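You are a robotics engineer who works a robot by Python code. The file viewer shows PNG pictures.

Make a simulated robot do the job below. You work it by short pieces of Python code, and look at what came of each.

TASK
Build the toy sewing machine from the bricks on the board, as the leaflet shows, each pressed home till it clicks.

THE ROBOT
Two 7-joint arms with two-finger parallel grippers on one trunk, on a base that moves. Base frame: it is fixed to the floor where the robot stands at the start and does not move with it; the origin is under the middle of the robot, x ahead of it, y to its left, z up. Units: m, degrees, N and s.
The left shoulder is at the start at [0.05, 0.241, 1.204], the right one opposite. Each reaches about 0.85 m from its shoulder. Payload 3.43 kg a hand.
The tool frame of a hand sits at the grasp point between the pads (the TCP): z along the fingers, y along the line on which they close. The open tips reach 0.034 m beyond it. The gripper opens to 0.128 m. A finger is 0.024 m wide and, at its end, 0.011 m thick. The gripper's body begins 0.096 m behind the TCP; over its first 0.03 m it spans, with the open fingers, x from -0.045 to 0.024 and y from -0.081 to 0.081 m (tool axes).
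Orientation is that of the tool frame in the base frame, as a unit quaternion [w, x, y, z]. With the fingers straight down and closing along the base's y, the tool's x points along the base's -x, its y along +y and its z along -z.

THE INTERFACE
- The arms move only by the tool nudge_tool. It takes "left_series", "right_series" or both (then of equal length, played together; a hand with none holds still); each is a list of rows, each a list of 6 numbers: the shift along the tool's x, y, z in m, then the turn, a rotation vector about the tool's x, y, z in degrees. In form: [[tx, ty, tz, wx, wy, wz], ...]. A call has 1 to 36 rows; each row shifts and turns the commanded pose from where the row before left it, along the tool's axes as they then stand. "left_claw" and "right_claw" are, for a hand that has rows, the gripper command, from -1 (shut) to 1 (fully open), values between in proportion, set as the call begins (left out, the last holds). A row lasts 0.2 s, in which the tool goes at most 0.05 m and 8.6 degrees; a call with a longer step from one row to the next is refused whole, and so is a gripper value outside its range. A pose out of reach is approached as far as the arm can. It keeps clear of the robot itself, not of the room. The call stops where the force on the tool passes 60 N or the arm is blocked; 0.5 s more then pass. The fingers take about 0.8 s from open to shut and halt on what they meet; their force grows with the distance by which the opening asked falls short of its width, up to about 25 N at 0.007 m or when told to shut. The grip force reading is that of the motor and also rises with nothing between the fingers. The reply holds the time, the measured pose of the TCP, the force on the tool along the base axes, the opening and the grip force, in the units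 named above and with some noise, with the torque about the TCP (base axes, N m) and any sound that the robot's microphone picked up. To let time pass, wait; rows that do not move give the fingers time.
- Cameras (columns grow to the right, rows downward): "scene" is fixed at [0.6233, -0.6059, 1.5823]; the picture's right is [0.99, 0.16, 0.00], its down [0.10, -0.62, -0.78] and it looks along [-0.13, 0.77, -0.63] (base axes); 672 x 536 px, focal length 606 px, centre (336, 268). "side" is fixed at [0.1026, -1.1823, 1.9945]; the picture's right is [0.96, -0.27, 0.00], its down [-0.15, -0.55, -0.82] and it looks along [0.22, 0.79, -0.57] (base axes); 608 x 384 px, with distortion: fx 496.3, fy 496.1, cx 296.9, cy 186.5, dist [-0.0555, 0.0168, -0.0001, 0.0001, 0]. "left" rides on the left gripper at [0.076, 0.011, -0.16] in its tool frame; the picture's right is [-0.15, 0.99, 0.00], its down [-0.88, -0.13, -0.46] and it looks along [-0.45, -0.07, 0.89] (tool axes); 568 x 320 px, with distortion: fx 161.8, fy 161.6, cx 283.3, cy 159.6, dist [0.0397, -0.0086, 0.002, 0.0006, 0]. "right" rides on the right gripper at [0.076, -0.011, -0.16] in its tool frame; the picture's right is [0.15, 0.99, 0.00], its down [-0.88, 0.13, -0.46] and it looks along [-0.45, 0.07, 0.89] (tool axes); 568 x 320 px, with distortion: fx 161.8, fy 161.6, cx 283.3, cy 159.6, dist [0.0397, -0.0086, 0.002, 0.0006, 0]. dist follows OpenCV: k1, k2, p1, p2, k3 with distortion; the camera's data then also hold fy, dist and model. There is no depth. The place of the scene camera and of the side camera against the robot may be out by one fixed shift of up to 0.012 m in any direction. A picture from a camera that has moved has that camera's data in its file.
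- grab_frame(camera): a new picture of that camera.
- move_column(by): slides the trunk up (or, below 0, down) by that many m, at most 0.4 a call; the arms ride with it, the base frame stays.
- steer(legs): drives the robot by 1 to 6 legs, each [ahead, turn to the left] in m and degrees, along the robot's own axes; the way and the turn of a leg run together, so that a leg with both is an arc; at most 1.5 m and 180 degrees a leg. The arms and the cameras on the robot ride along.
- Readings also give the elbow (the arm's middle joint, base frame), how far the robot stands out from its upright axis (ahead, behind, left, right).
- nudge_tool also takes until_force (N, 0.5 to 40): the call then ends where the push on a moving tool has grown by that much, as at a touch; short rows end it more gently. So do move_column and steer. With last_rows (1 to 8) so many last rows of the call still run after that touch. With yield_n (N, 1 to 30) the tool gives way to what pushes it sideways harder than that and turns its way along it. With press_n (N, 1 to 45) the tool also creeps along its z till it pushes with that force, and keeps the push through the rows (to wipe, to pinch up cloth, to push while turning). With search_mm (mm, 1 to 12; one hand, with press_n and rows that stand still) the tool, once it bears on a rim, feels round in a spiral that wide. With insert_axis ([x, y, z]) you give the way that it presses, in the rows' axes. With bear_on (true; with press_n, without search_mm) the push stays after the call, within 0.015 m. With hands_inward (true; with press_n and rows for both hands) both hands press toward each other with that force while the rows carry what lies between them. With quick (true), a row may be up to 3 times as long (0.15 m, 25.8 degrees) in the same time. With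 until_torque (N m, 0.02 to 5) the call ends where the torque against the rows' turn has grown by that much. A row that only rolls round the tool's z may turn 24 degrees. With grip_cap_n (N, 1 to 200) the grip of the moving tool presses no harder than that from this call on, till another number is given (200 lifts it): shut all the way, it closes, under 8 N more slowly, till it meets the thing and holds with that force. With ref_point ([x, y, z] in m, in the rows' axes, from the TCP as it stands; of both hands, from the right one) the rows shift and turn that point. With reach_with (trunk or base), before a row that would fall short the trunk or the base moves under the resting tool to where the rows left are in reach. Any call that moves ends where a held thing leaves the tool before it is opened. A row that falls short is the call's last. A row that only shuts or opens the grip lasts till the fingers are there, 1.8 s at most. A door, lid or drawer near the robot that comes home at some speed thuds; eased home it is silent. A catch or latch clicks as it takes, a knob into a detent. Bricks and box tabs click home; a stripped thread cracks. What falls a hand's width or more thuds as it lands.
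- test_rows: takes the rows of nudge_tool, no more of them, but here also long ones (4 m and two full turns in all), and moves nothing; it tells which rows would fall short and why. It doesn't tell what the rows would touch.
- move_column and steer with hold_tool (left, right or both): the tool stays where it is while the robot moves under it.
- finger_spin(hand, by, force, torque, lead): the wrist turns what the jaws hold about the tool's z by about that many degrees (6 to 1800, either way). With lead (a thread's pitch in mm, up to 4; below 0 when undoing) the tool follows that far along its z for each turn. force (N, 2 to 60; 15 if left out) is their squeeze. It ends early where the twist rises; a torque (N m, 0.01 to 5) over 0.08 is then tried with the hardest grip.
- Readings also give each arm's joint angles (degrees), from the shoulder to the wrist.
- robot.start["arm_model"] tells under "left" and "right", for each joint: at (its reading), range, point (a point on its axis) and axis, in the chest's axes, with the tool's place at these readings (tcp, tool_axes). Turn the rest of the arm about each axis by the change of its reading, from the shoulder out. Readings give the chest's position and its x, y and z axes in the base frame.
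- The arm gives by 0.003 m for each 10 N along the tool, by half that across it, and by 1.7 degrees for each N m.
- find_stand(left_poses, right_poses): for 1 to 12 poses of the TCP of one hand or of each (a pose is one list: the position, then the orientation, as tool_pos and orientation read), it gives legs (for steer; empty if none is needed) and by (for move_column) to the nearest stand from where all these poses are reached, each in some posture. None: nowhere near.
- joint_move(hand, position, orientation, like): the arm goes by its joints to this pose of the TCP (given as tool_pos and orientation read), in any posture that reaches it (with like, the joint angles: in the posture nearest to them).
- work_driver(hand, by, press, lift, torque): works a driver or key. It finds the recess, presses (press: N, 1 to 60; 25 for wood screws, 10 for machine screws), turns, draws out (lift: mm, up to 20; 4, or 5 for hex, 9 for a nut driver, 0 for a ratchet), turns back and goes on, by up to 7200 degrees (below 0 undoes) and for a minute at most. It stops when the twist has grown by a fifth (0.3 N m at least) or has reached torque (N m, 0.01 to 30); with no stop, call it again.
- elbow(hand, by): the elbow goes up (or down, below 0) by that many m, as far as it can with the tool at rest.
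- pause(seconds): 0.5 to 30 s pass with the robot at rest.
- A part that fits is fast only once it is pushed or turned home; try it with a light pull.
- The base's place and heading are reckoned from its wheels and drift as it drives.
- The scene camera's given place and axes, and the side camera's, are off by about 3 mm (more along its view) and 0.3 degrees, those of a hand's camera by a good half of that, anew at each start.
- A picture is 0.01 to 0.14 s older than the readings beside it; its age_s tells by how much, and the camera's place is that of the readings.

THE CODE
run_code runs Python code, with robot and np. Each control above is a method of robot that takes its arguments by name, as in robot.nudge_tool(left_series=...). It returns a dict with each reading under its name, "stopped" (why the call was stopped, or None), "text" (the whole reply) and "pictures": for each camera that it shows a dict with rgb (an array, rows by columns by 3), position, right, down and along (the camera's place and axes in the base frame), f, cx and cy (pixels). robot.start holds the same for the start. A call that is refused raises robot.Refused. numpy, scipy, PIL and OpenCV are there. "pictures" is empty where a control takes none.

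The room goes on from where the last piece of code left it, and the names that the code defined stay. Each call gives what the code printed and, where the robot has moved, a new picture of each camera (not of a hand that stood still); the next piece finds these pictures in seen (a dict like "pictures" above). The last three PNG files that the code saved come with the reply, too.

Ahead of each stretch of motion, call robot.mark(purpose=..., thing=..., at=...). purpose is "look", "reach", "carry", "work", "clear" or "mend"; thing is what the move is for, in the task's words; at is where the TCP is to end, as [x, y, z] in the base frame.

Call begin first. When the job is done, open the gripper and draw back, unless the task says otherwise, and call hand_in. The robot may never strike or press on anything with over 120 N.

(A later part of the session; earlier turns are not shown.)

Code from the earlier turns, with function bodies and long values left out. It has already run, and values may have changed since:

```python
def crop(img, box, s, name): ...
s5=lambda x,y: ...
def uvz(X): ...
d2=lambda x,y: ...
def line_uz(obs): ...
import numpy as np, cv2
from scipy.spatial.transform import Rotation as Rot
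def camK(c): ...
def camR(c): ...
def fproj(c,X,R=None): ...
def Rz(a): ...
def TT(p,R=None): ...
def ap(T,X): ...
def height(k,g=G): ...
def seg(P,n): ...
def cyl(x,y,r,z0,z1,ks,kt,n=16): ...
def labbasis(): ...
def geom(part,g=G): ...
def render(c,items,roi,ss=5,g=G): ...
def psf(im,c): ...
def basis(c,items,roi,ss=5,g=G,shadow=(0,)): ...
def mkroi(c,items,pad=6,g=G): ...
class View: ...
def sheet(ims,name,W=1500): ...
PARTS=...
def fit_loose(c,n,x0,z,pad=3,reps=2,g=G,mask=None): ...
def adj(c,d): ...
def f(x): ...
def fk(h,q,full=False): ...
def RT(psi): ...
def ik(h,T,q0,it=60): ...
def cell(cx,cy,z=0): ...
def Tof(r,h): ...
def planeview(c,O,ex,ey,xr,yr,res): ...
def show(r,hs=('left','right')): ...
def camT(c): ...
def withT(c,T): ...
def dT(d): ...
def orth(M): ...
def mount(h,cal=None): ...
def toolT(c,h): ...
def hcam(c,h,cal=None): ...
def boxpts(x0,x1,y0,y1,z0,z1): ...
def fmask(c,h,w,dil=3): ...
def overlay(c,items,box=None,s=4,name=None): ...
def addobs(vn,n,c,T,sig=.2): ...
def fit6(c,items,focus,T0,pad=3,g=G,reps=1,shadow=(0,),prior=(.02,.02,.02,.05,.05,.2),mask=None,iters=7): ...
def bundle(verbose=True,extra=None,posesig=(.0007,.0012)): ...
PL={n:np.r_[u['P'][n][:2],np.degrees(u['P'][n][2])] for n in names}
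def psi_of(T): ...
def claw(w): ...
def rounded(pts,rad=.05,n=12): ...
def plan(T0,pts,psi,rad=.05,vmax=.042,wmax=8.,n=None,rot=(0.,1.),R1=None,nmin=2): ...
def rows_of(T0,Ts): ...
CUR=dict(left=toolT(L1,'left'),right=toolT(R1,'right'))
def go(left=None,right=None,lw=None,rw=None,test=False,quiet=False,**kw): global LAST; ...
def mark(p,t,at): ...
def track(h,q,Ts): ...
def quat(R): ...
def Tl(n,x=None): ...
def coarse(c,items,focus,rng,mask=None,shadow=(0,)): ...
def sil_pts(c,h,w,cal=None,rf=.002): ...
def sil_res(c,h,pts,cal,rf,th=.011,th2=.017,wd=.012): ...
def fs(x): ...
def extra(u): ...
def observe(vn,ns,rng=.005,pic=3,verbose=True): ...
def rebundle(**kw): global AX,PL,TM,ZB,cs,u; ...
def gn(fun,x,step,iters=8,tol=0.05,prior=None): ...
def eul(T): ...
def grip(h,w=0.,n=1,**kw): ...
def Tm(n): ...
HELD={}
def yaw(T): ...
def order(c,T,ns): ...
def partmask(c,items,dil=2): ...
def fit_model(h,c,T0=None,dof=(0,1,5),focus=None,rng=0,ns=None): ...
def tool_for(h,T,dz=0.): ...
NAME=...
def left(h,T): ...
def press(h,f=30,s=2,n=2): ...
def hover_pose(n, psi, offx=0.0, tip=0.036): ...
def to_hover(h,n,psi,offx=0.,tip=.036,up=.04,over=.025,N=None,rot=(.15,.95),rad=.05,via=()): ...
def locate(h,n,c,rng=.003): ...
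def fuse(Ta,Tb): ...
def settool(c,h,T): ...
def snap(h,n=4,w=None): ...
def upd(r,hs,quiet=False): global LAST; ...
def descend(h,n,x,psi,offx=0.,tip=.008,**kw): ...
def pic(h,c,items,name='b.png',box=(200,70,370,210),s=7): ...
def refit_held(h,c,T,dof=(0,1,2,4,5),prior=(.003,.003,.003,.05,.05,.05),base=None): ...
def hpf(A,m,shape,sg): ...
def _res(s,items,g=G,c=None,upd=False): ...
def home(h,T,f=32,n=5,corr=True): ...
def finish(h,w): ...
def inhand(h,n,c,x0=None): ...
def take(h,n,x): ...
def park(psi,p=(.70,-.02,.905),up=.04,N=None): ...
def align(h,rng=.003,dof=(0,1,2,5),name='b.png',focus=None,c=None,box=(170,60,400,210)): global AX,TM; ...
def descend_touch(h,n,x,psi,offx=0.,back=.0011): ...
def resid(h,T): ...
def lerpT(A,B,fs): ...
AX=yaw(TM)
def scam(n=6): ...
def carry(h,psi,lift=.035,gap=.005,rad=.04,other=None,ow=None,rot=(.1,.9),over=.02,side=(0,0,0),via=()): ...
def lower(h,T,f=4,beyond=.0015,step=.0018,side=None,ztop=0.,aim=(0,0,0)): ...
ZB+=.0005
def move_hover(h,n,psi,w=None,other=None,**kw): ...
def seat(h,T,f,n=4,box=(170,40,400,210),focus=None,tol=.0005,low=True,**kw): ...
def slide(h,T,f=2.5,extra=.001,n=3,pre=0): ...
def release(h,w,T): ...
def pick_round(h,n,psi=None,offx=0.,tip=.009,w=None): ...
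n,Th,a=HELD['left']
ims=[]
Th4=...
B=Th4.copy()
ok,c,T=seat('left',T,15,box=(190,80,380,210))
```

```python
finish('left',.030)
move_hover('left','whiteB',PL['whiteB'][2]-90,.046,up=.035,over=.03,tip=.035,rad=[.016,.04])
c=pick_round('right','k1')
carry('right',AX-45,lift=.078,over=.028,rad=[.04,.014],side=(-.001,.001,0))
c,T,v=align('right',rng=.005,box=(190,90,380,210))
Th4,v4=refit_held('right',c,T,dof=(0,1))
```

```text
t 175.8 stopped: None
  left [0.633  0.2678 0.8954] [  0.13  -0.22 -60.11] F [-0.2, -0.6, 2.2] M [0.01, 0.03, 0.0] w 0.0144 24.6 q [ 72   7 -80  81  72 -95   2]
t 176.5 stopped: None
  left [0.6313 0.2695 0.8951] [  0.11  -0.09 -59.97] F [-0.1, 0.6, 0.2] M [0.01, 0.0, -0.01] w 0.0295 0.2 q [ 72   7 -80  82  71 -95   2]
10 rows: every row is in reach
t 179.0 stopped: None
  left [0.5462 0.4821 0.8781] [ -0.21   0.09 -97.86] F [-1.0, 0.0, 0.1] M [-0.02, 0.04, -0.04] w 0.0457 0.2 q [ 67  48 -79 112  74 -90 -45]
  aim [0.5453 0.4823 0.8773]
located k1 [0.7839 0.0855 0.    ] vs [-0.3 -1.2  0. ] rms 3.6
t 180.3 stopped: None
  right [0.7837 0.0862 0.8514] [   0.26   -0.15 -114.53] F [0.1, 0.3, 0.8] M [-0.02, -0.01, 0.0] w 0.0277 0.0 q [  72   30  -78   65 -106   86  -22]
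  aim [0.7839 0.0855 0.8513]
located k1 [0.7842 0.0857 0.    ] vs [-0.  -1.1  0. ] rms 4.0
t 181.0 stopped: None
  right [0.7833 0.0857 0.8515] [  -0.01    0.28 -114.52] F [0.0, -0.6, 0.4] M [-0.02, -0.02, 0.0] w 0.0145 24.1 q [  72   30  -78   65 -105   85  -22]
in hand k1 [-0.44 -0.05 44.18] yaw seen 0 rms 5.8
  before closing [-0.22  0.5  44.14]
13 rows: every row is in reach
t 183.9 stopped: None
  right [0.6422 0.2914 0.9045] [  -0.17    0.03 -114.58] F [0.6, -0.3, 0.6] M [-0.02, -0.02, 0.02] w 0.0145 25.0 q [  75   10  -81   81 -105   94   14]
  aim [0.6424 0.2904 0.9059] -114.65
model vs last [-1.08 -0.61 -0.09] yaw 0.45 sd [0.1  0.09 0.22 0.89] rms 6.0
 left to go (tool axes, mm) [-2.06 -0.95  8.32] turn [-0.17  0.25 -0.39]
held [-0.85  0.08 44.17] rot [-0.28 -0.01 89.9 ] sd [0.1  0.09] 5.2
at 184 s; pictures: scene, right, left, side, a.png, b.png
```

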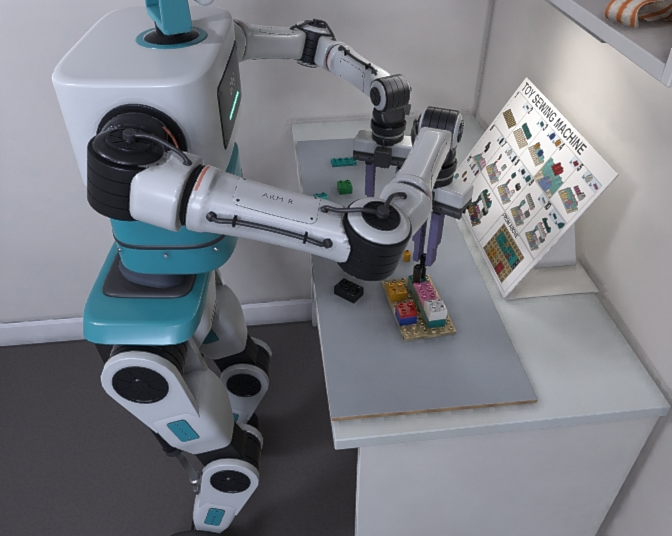

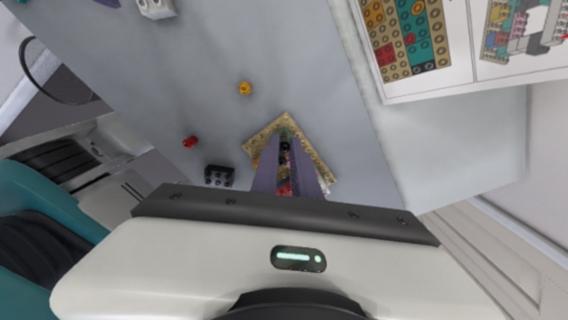

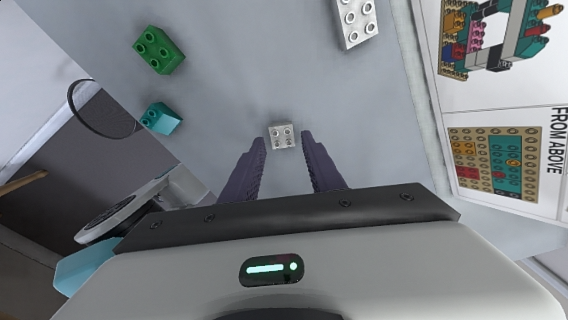

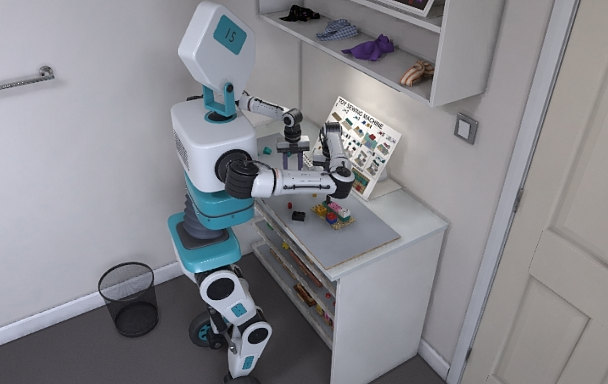

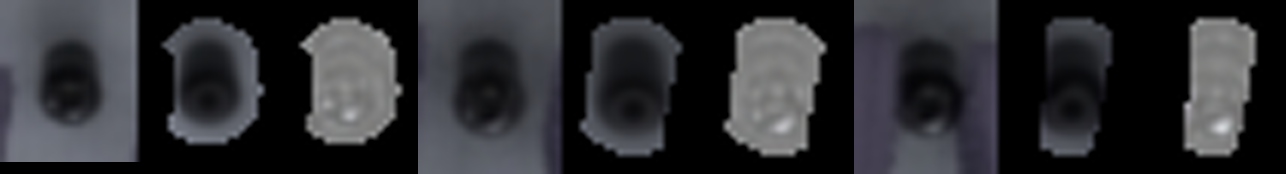

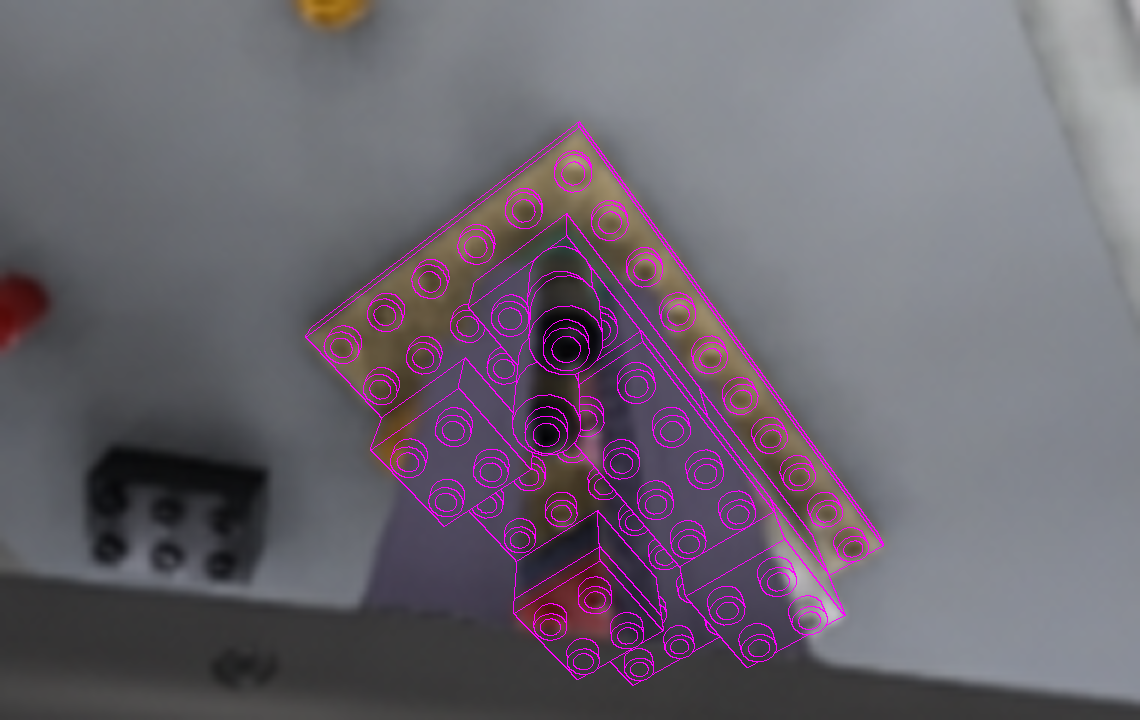

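```python
HELD['right'][1][0,3]=-.0005
ok,c,T=seat('right',T,15,box=(190,90,380,210))
```

```text
t 185.8 stopped: None
  right [0.6414 0.2899 0.8979] [   0.18    0.34 -114.52] F [-0.8, -0.6, 4.4] M [-0.01, 0.05, 0.01] w 0.0145 24.8 q [  74   10  -81   82 -106   93   14]
model vs last [ 0.7   0.14 -1.2 ] yaw -0.26 sd [0.07 0.06 0.15 0.74] rms 5.8
 left to go (tool axes, mm) [-0.53 -0.1   2.76] turn [ 0.18 -0.06 -0.07]
t 186.6 stopped: None
  right [0.6401 0.2891 0.8969] [   0.34    0.47 -114.65] F [1.0, 1.4, 2.5] M [0.04, -0.03, 0.05] w 0.0145 25.0 q [  74   11  -81   82 -106   93   15]
model vs last [ 0.21 -0.89 -0.89] yaw 0.07 sd [0.08 0.07 0.18 0.81] rms 5.6
 left to go (tool axes, mm) [-0.08  0.2   1.49] turn [ 0.35 -0.19 -0.27]
t 187.6 stopped: None
  right [0.6404 0.2901 0.8961] [   0.23    0.42 -114.51] F [-1.2, -1.6, 14.9] M [-0.08, 0.08, -0.05] w 0.0145 25.3 q [  74   10  -81   82 -106   93   14]
 >> ['heard: click']
model vs last [-0.82  1.01 -0.53] yaw 0.35 sd [0.08 0.06 0.17 0.76] rms 5.6
 left to go (tool axes, mm) [0.07 0.12 0.36] turn [ 0.23 -0.14 -0.48]
at 188 s; pictures: scene, right, side, b.png
```

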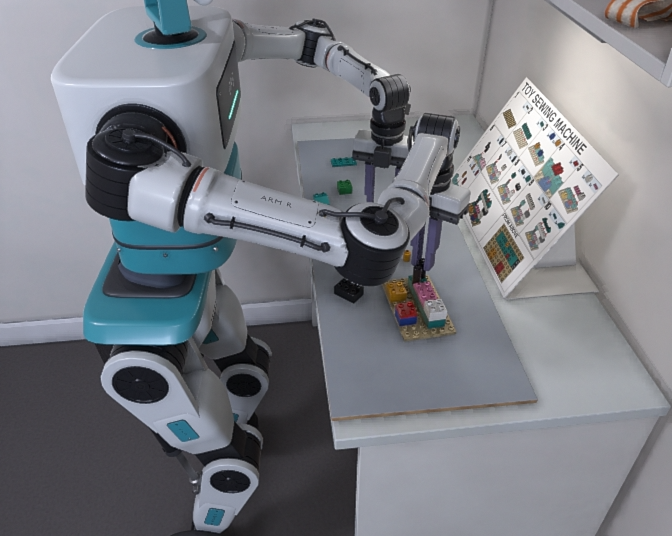

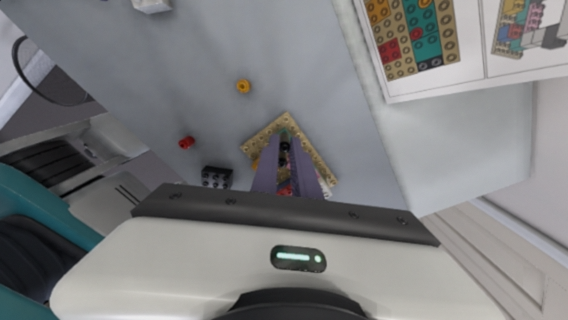

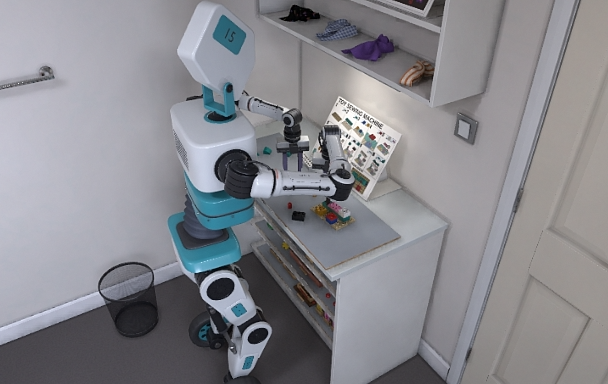

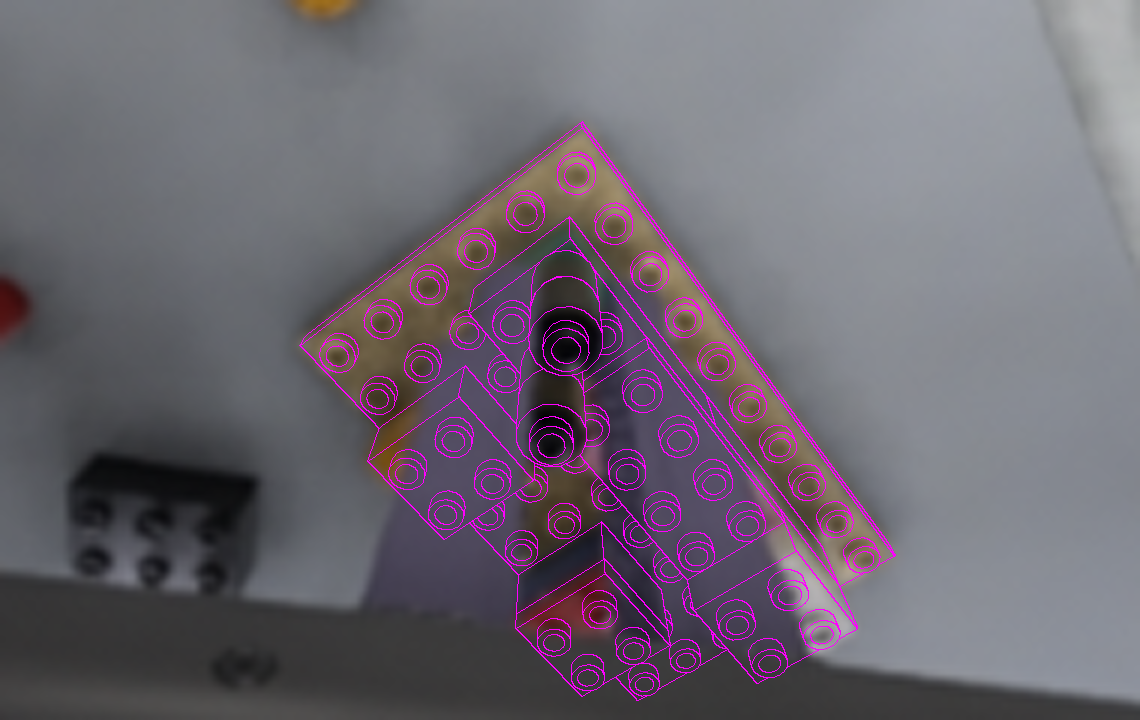

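```python
finish('right',.027)
p0=CUR['right'][:3,3]; TRp=plan(CUR['right'],[p0+[0,0,.04],(.60,-.01,.915)],PL['black'][2],rad=.018,rot=(.25,1))
assert 'every row' in go(None,TRp,test=True)
c=snap('left'); x,v=locate('left','whiteB',c); assert v.rms<14
descend('left','whiteB',x,x[2]-90,tip=.007,right=TRp,rw=.046)
c,v2=take('left','whiteB',x); sheet([v.pic(5),v2.pic(5)],'a.png')
carry('left',AX,lift=.082,over=.028,rad=[.04,.03])
c,T,v=align('left',rng=.005,box=(190,40,380,200))
Th4,v4=refit_held('left',c,T,dof=(0,1,5)); sheet([v4.pic(6)],'c.png')
```

```text
t 188.2 stopped: None
  right [0.6405 0.2901 0.8962] [   0.1     0.38 -114.51] F [0.7, 0.5, 3.1] M [0.06, 0.03, 0.02] w 0.0145 25.2 q [  74   10  -81   82 -106   93   14]
t 188.9 stopped: None
  right [0.6404 0.2898 0.8961] [   0.11    0.37 -114.59] F [1.4, 0.2, -0.3] M [0.0, 0.0, 0.02] w 0.0276 0.0 q [  74   11  -81   82 -106   93   14]
17 rows: every row is in reach
located whiteB [ 0.545   0.4823 -7.2283] vs [-0.2 -0.   0.4] rms 10.4
t 192.8 stopped: None
  left [0.5447 0.4817 0.8488] [ -0.22   0.09 -97.33] F [0.0, -0.9, -0.3] M [-0.04, 0.02, -0.01] w 0.0457 0.1 q [ 64  48 -80 111  71 -87 -45]
  right [ 0.6017 -0.0108  0.917 ] [ -0.13   0.2  -27.42] F [0.6, -0.5, 0.4] M [0.02, -0.01, 0.0] w 0.0453 0.1 q [ 72  67 -79 120 -98  89 -90]
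  aim [0.545  0.4823 0.8493]
t 194.0 stopped: None
  left [0.5447 0.4816 0.8488] [ -0.21   0.09 -97.34] F [-0.1, 0.0, 0.2] M [-0.03, -0.01, -0.01] w 0.0306 25.0 q [ 64  48 -80 111  71 -87 -45]
in hand whiteB [ 0.49  0.08 41.48] yaw seen 0.81 rms 13.5
15 rows: every row is in reach
t 197.5 stopped: None
  left [0.6707 0.1898 0.9031] [  0.01  -0.14 -68.94] F [-0.1, 0.6, -0.1] M [0.01, 0.01, 0.0] w 0.0306 24.7 q [ 76 -12 -79  56  70 -93 -13]
  aim [0.6706 0.1895 0.9032] -68.83
model vs last [ 0.1  -0.04  0.11] yaw -0.39 sd [0.01 0.02 0.06 0.29] rms 10.0
 left to go (tool axes, mm) [-0.41 -0.63  9.38] turn [0.23 0.23 0.28]
held [ 0.6   0.03 41.48] rot [-0.09 -0.22 89.69] sd [0.05 0.05 3.29] 13.0
at 197 s; pictures: scene, right, left, side, a.png, b.png, c.png
```

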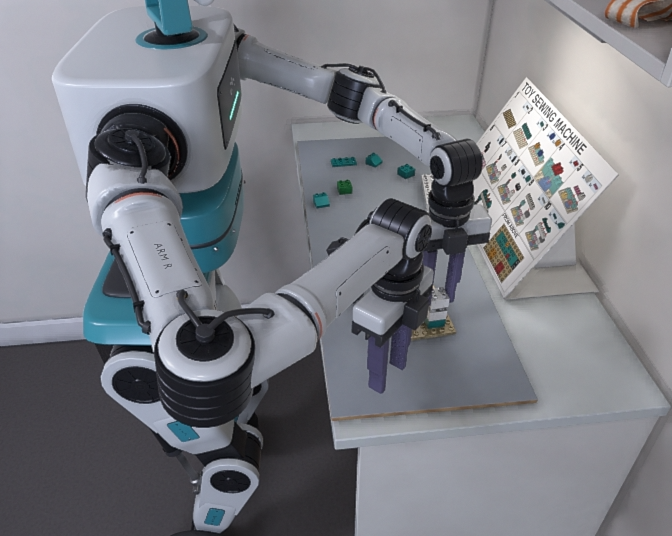

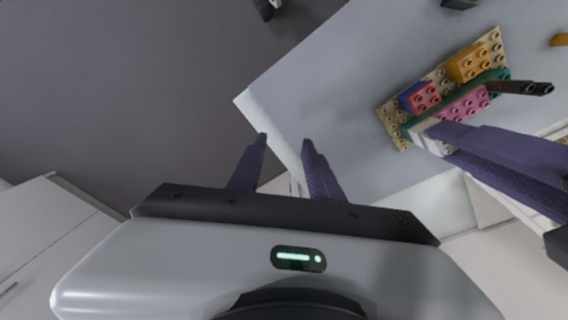

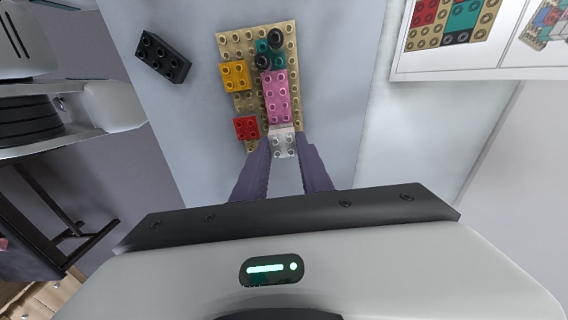

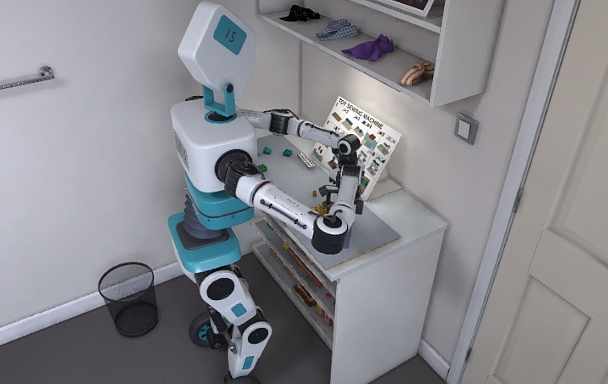

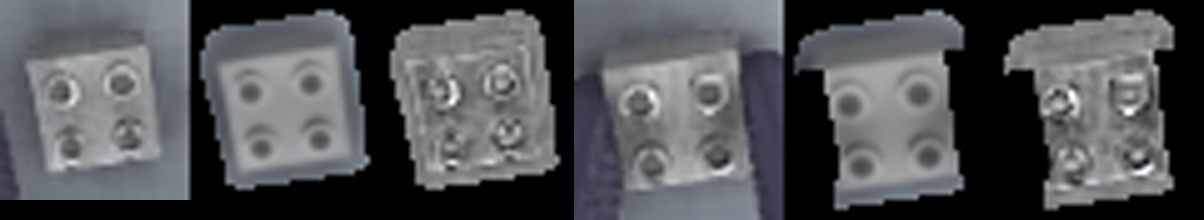

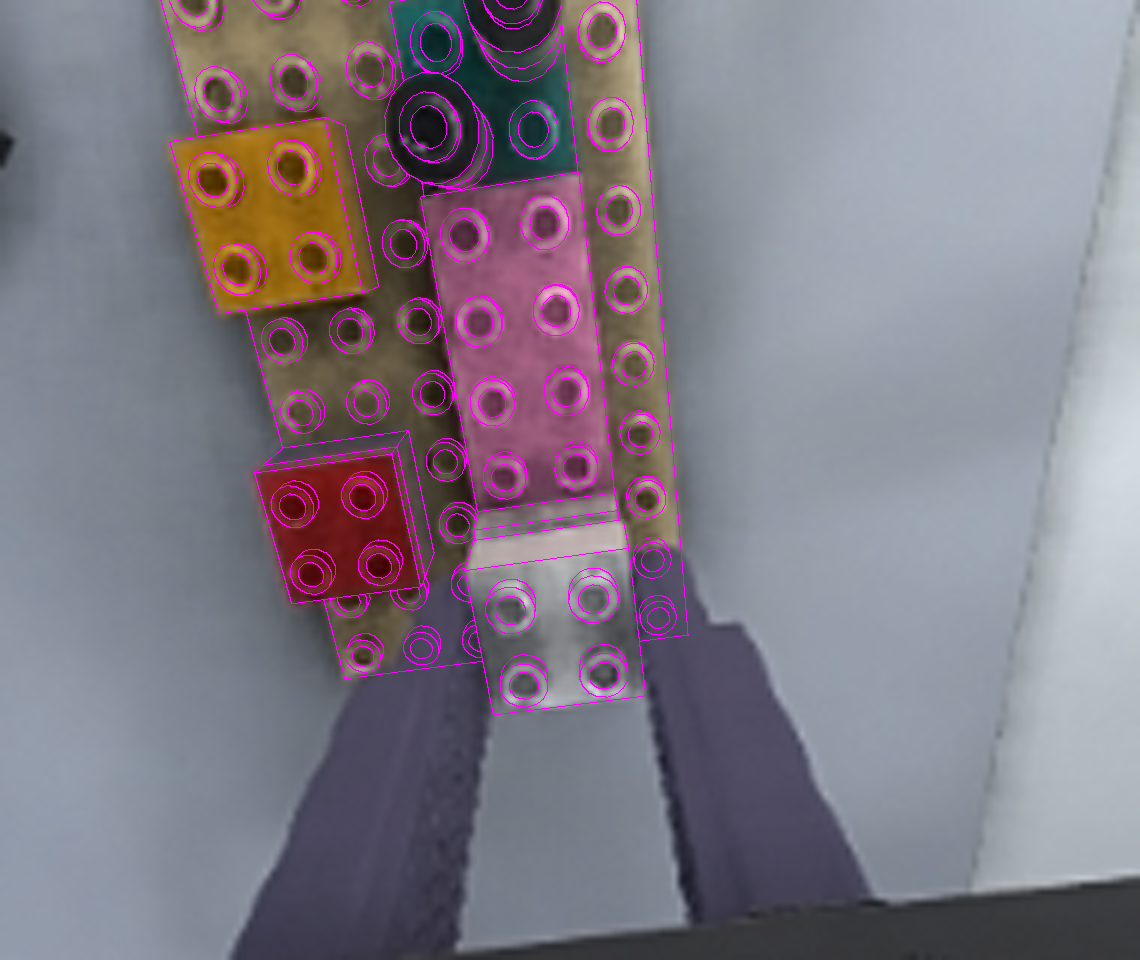

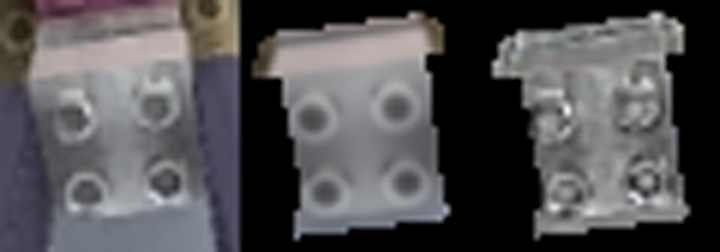

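```python
HELD['left'][1][0,3]=.0006
ok,c,T=seat('left',T,22,box=(190,20,380,180))
```

```text
t 199.0 stopped: stopped in row 5 (left hand): the force on the tool changed by as much as was asked; the c
  left [0.6693 0.1888 0.8984] [ -0.03  -0.14 -68.94] F [0.1, 0.3, -0.7] M [-0.04, -0.01, -0.02] w 0.0306 25.0 q [ 75 -12 -79  56  70 -93 -13]
model vs last [ 0.25 -1.47 -0.02] yaw 0.01 sd [0.01 0.02 0.05 0.28] rms 10.1
 left to go (tool axes, mm) [-0.4  -0.44  4.86] turn [0.19 0.23 0.26]
t 200.0 stopped: None
  left [0.6702 0.1865 0.8972] [ -0.12   0.35 -69.51] F [-0.7, 0.0, 2.5] M [0.03, -0.02, 0.02] w 0.0306 24.6 q [ 75 -12 -79  55  70 -93 -14]
model vs last [ 1.98  0.47 -0.25] yaw 0.02 sd [0.01 0.02 0.05 0.28] rms 9.7
 left to go (tool axes, mm) [0.05 0.1  3.89] turn [ 0.1  -0.26 -0.32]
t 200.9 stopped: None
  left [0.6687 0.1869 0.8941] [ -0.18   0.19 -69.59] F [-1.6, 3.5, 19.7] M [0.04, 0.12, 0.02] w 0.0306 24.4 q [ 75 -12 -79  54  70 -92 -14]
 >> ['heard: click']
model vs last [-0.79 -1.42  0.16] yaw 0.15 sd [0.01 0.02 0.05 0.28] rms 9.5
 left to go (tool axes, mm) [0.08 0.05 0.39] turn [ 0.04 -0.1  -0.56]
at 201 s; pictures: scene, left, side, b.png
```

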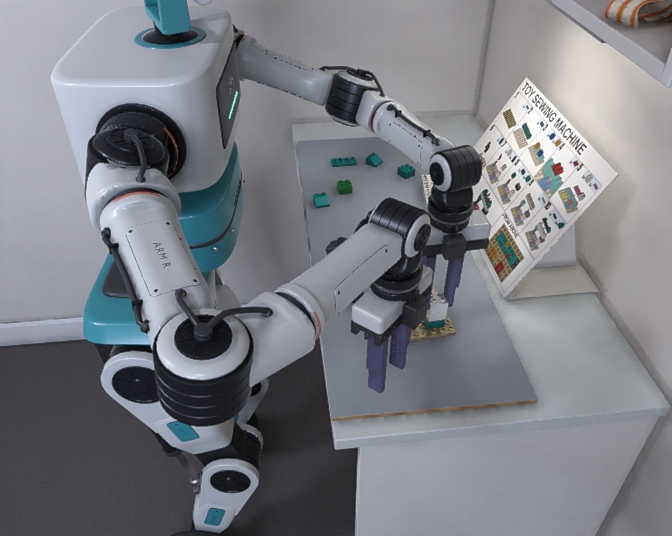

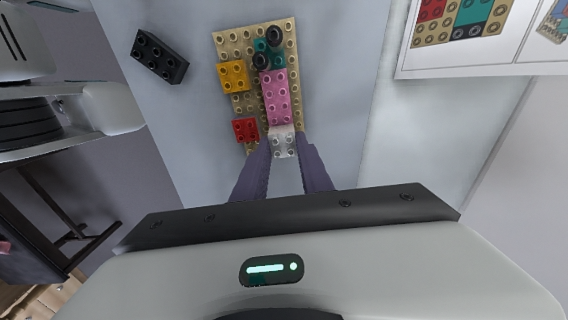

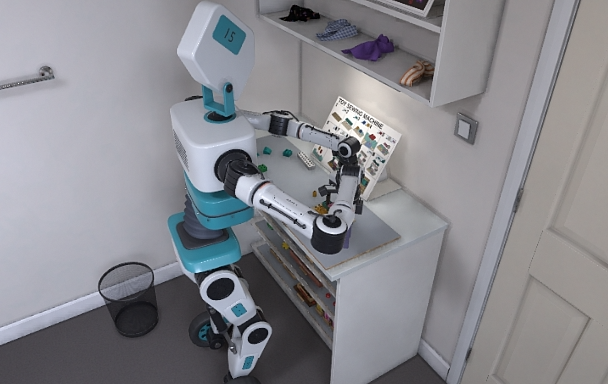

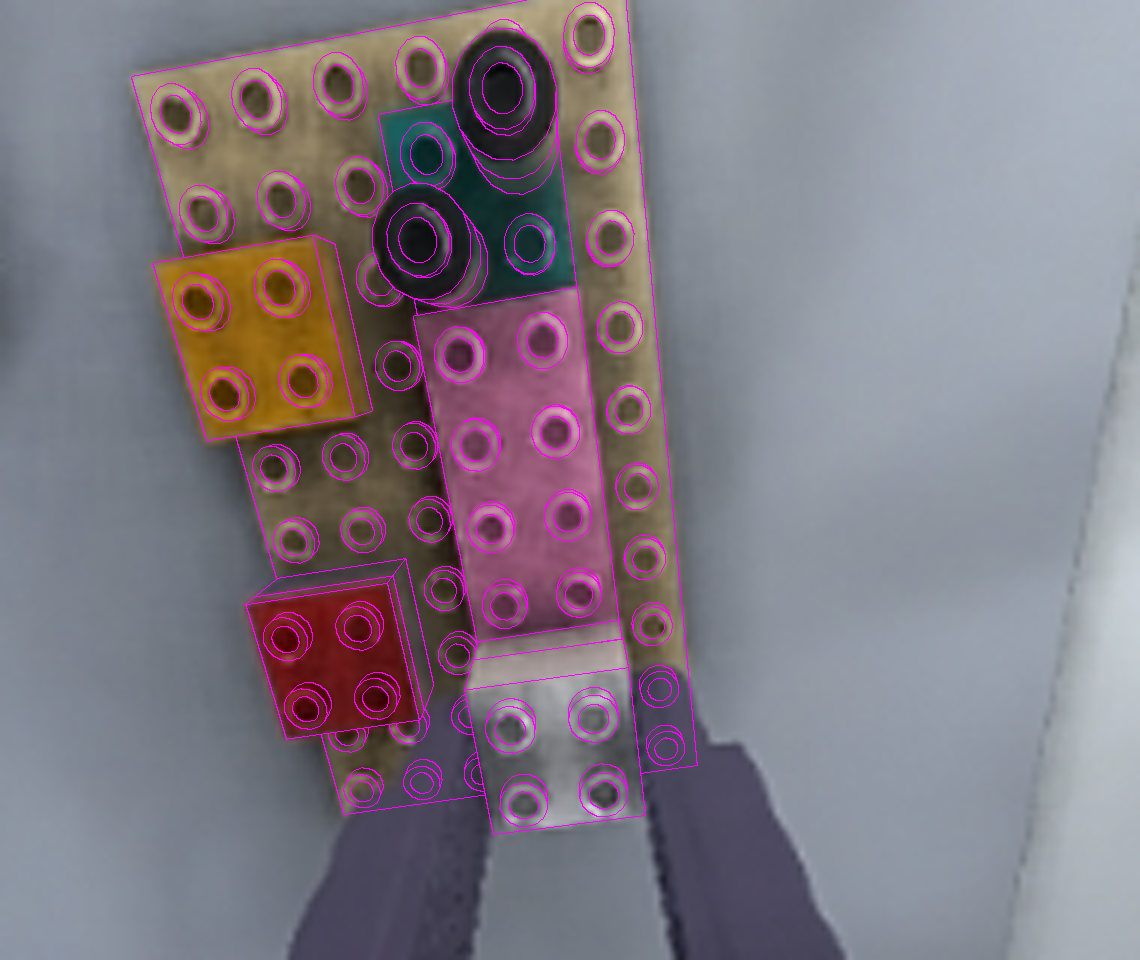

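```python
finish('left',.046)
TL=to_hover('left','teal2',PL['teal2'][2]-90,up=.045,over=.04,tip=.035,rad=[.02,.05])
TR=to_hover('right','black',PL['black'][2],offx=-.007,up=0,over=.025,N=len(TL),tip=.035)
assert 'every row' in go(TL,TR,test=True)
mark('reach',NAME['black'],TR[-1][:3,3]); go(TL,TR)
c=snap('right'); x,v=locate('right','black',c); assert v.rms<10
descend('right','black',x,x[2],offx=-.007,tip=.007); c,v2=take('right','black',x); sheet([v.pic(5),v2.pic(5)],'a.png')
carry('right',AX,lift=.085,over=.012,rad=[.035,.025],rot=(.2,.9))
c,T,v=align('right',rng=.005,box=(190,30,380,190))
Th4,v4=refit_held('right',c,T,dof=(0,1,5)); sheet([v4.pic(6)],'c.png')
```

```text
t 201.6 stopped: None
  left [0.6687 0.1868 0.8942] [ -0.18   0.2  -69.58] F [0.2, 0.7, 2.4] M [-0.03, -0.07, 0.02] w 0.0306 24.8 q [ 75 -12 -79  55  70 -93 -14]
t 202.3 stopped: None
  left [0.6687 0.1869 0.8942] [ -0.19   0.21 -69.57] F [-0.2, 0.0, -0.3] M [0.05, 0.02, -0.02] w 0.0456 0.1 q [ 75 -12 -79  55  70 -93 -14]
18 rows: every row is in reach
t 206.4 stopped: None
  left [0.5786 0.7083 0.8777] [ -0.02  -0.25 -44.85] F [0.5, -0.6, -0.7] M [-0.01, -0.01, 0.01] w 0.0456 0.0 q [ 62  63 -67  86  78 -87 -34]
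  right [0.5035 0.2486 0.8779] [ -0.1    0.08 -27.45] F [-0.5, 0.0, -1.2] M [0.01, 0.01, -0.01] w 0.0453 0.0 q [  69   18  -86  114 -109   95  -48]
located black [  0.508    0.2451 -26.8291] vs [0.7 0.5 0.9] rms 3.9
t 207.6 stopped: None
  right [0.5001 0.2462 0.8488] [ -0.12   0.03 -27.01] F [0.1, -1.5, -0.1] M [0.03, -0.03, 0.01] w 0.0453 0.0 q [  67   18  -90  113 -113   92  -49]
  aim [0.5018 0.2483 0.8493]
t 208.6 stopped: None
  right [0.5005 0.2458 0.8485] [  0.11  -0.22 -27.03] F [-0.2, 0.7, 0.5] M [-0.02, 0.01, -0.01] w 0.0305 25.2 q [  67   18  -90  113 -113   92  -49]
in hand black [-6.48 -0.28 41.17] yaw seen -0.05 rms 4.3
11 rows: every row is in reach
t 211.2 stopped: None
  right [0.6709 0.187  0.9217] [  0.24  -0.18 -69.4 ] F [-1.4, -0.1, -0.2] M [-0.02, 0.03, -0.01] w 0.0305 25.5 q [  75   27  -77   92 -104   96  -38]
  aim [0.6688 0.1862 0.9221] -69.13
model vs last [ 0.25  1.36 -1.22] yaw 0.15 sd [0.02 0.02 0.08 0.37] rms 6.6
 left to go (tool axes, mm) [-0.2  -0.85 10.49] turn [ 0.13 -0.04 -0.41]
held [-6.41 -0.31 41.17] rot [-0.11  0.22 -0.19] sd [0.04 0.04 1.79] 4.9
at 211 s; pictures: scene, right, left, side, a.png, b.png, c.png
```

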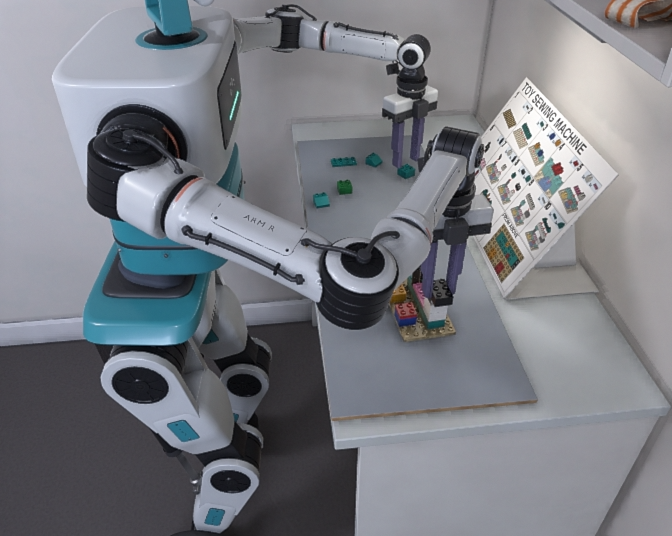

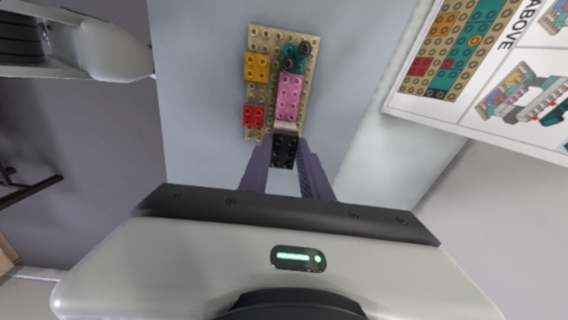

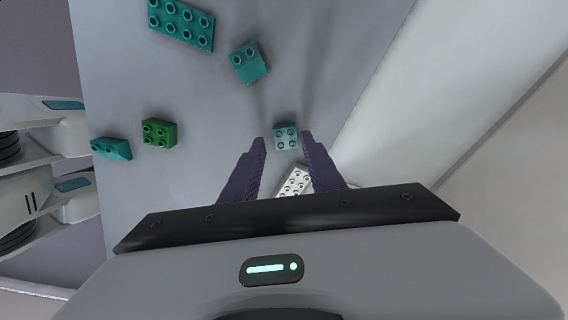

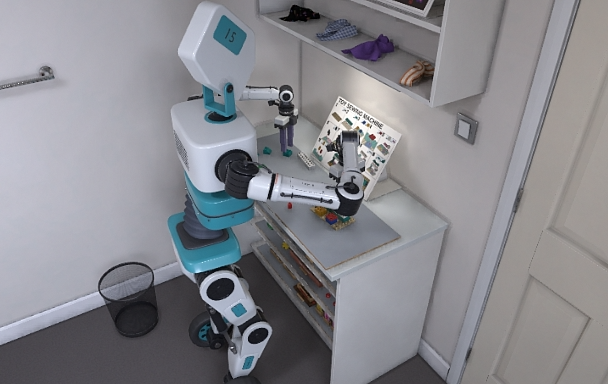

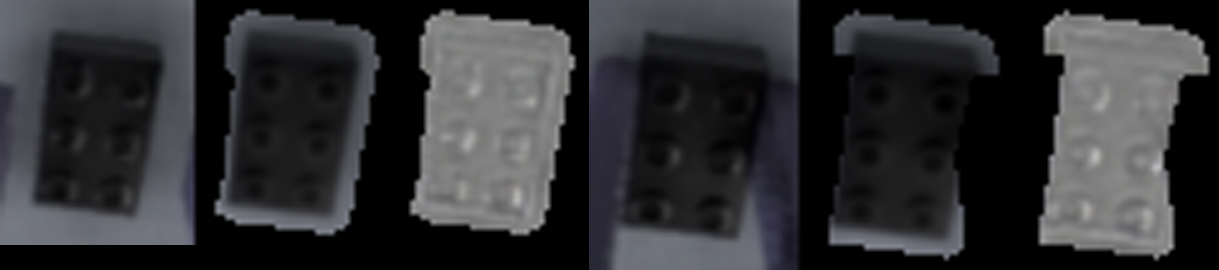

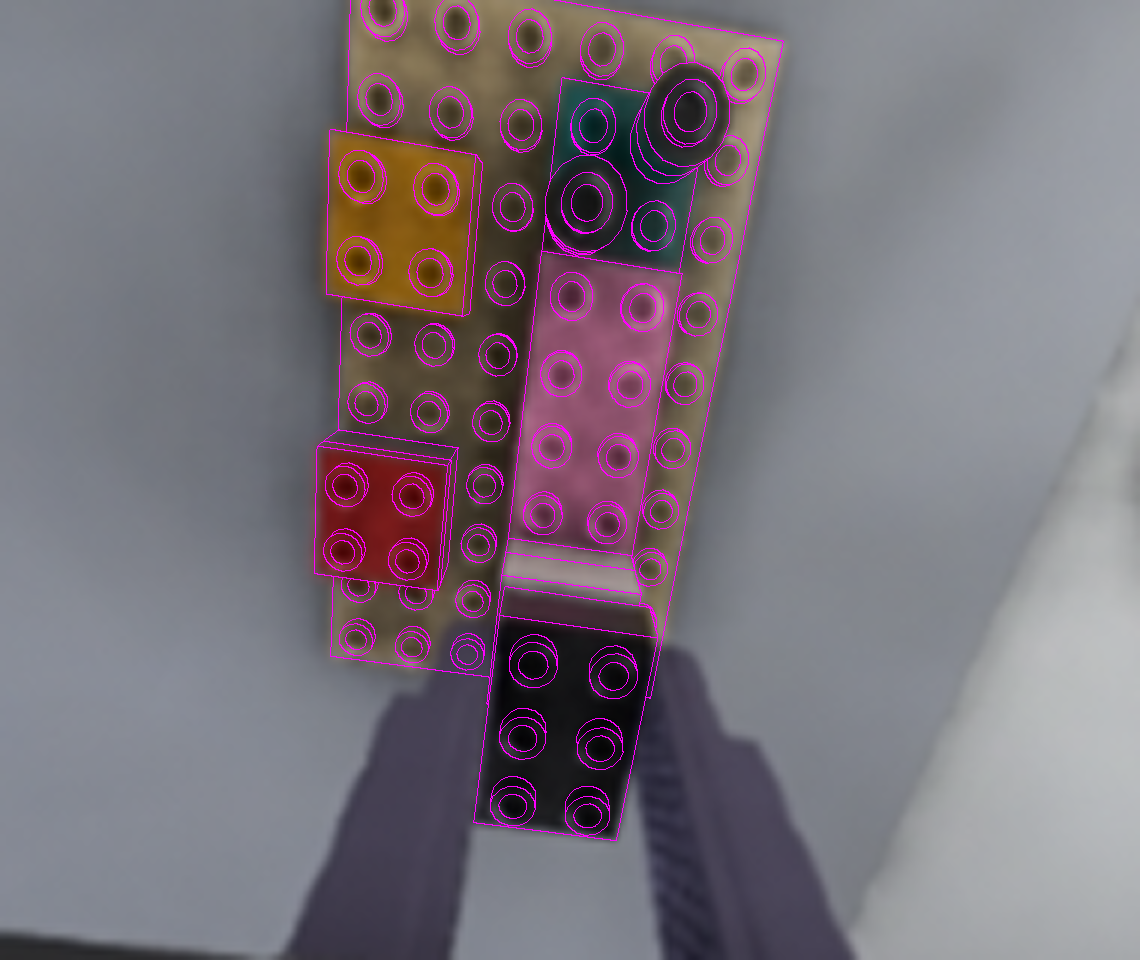

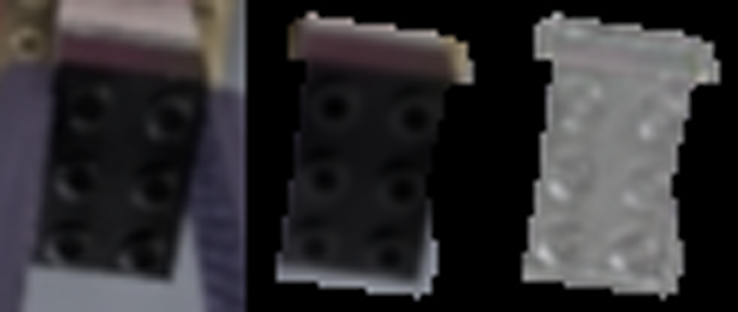

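```python
ok,c,T=seat('right',T,22,box=(190,20,380,180))
```

```text
t 212.7 stopped: stopped in row 5 (right hand): the force on the tool changed by as much as was asked; the 
  right [0.669  0.1877 0.9162] [ -0.27  -0.12 -68.79] F [-0.5, 0.4, 1.4] M [-0.02, 0.03, 0.01] w 0.0305 25.3 q [  74   27  -77   92 -104   96  -39]
model vs last [-0.4  -0.25 -1.28] yaw 0.05 sd [0.02 0.02 0.08 0.35] rms 6.8
 left to go (tool axes, mm) [-1.13  0.55  4.97] turn [-0.38 -0.1   0.14]
t 213.6 stopped: None
  right [0.67   0.1846 0.9167] [ -0.24   0.08 -68.82] F [0.0, 0.8, 2.7] M [0.07, -0.04, 0.01] w 0.0305 24.9 q [  74   27  -77   92 -104   96  -39]
model vs last [ 1.41 -0.32 -0.34] yaw -0.04 sd [0.02 0.02 0.07 0.34] rms 6.7
 left to go (tool axes, mm) [0.74 0.36 4.53] turn [-0.35 -0.3   0.16]
t 214.7 stopped: None
  right [0.6713 0.1862 0.9157] [ -0.33  -0.13 -68.93] F [-1.0, -0.7, 2.3] M [-0.05, 0.01, 0.01] w 0.0305 25.4 q [  74   27  -77   91 -104   96  -39]
model vs last [-0.96  1.09 -1.64] yaw -0.02 sd [0.02 0.02 0.07 0.35] rms 6.7
 left to go (tool axes, mm) [ 0.71 -0.35  4.86] turn [-0.44 -0.09  0.07]
NOT PRESSED
at 215 s; pictures: scene, right, side, b.png
```

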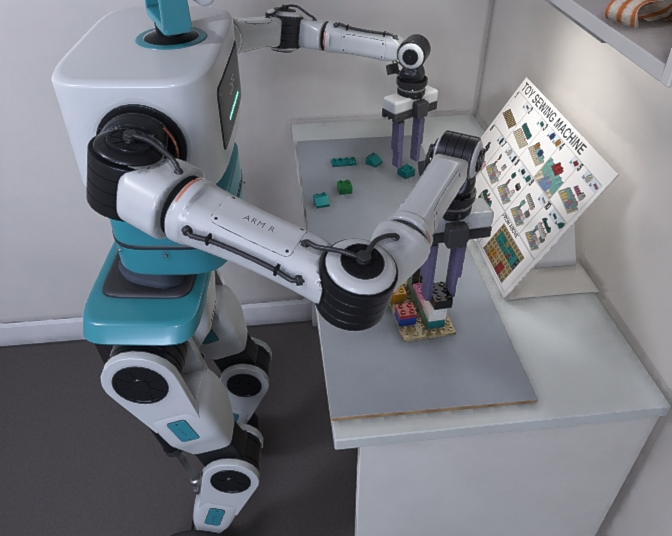

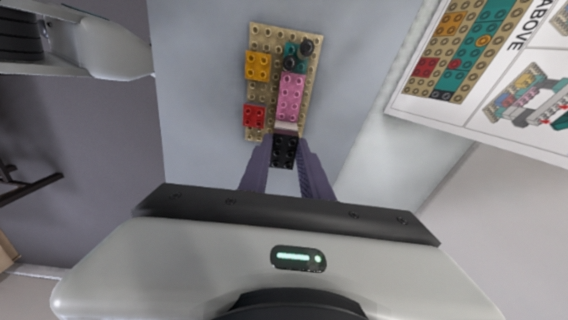

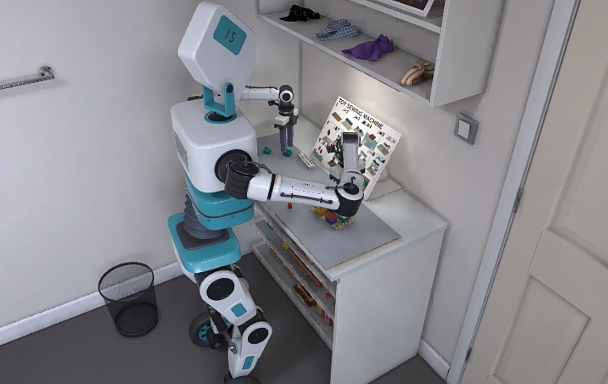

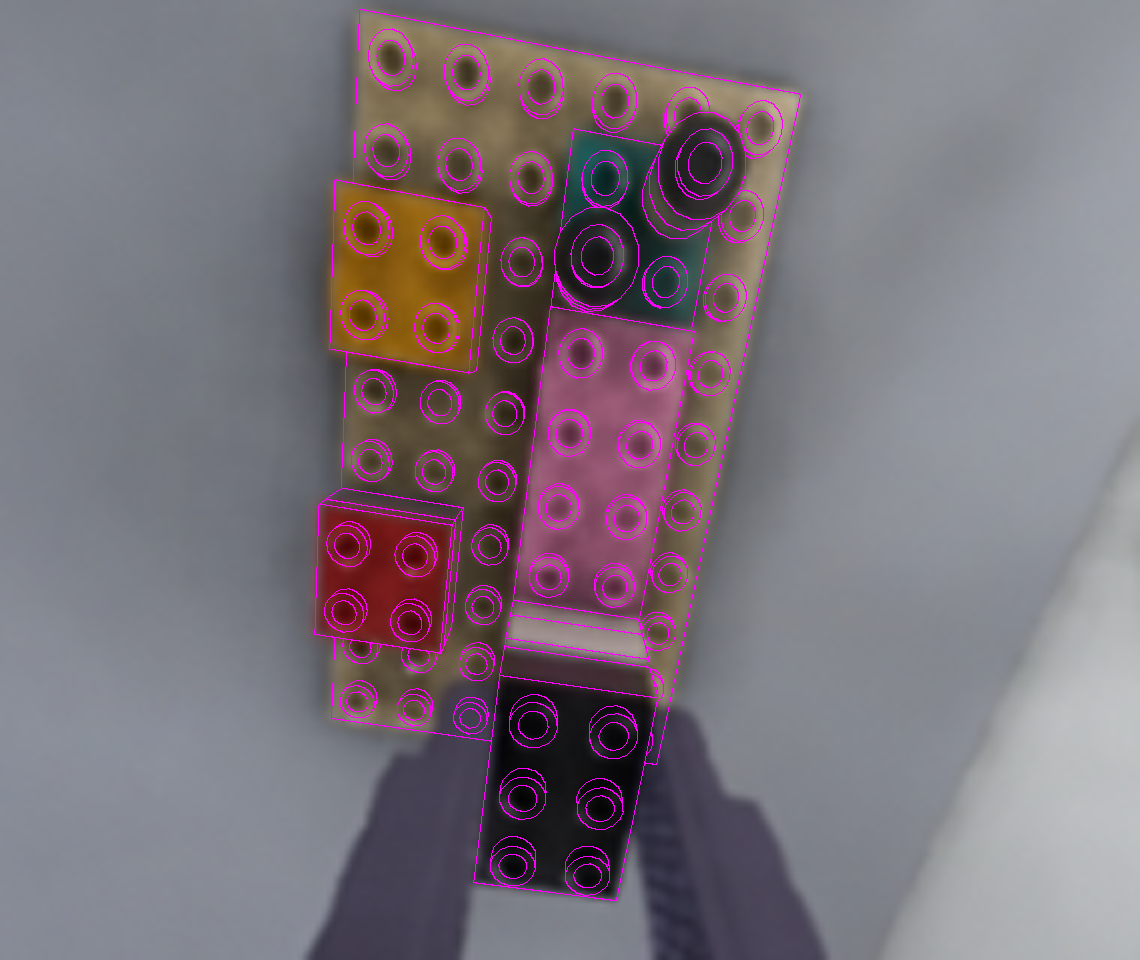

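```python
c,T6,v=align('right',rng=0,dof=(0,1,2,3,4,5),c=c,name=None); TM=TT([T[0,3],T[1,3],ZB],yaw(T)); print(Rot.from_matrix(T6[:3,:3]).as_euler('xyz',degrees=True))
d=(resid('right',T)+resid('right',T6))/2; Tuse=TT(CUR['right'][:3,:3]@(d-resid('right',T)))@T
slide('right',Tuse,f=3.5,extra=.0006,n=3); c,T,v=align('right',rng=.002,box=(190,20,380,180)); d=resid('right',T)
if np.hypot(*d[:2])<.0005:
    ok=home('right',T,f=22,n=4,corr=False); c,T,v=align('right',rng=.002,box=(190,20,380,180))
```

```text
model vs last [-0.12 -0.   -2.12] yaw -0.0 sd [0.02 0.03 0.07 0.89 0.71 0.35] rms 6.7
 left to go (tool axes, mm) [ 0.29 -0.38  5.59] turn [-0.45  0.21  0.07]
[  0.01127816   0.29385221 -69.10546087]
t 215.6 stopped: None
  right [0.6698 0.187  0.9157] [ -0.04  -0.29 -69.29] F [1.5, -2.3, 3.0] M [0.0, -0.05, 0.03] w 0.0305 25.4 q [  74   27  -77   92 -104   96  -38]
model vs last [-0.42 -0.95 -0.58] yaw 0.05 sd [0.02 0.02 0.08 0.35] rms 6.6
 left to go (tool axes, mm) [-0.14 -0.13  3.78] turn [-0.15  0.07 -0.33]
t 216.6 stopped: None
  right [0.67   0.1873 0.9129] [  0.11  -0.22 -69.28] F [-0.5, -3.9, 21.8] M [-0.07, 0.14, 0.04] w 0.0305 25.4 q [  74   27  -77   91 -104   96  -39]
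 >> ['heard: click']
model vs last [-0.32  0.36  0.29] yaw -0.08 sd [0.02 0.02 0.07 0.35] rms 6.5
 left to go (tool axes, mm) [-0.15 -0.14  0.19] turn [ 0.   -0.   -0.25]
at 217 s; pictures: scene, right, side, b.png
```

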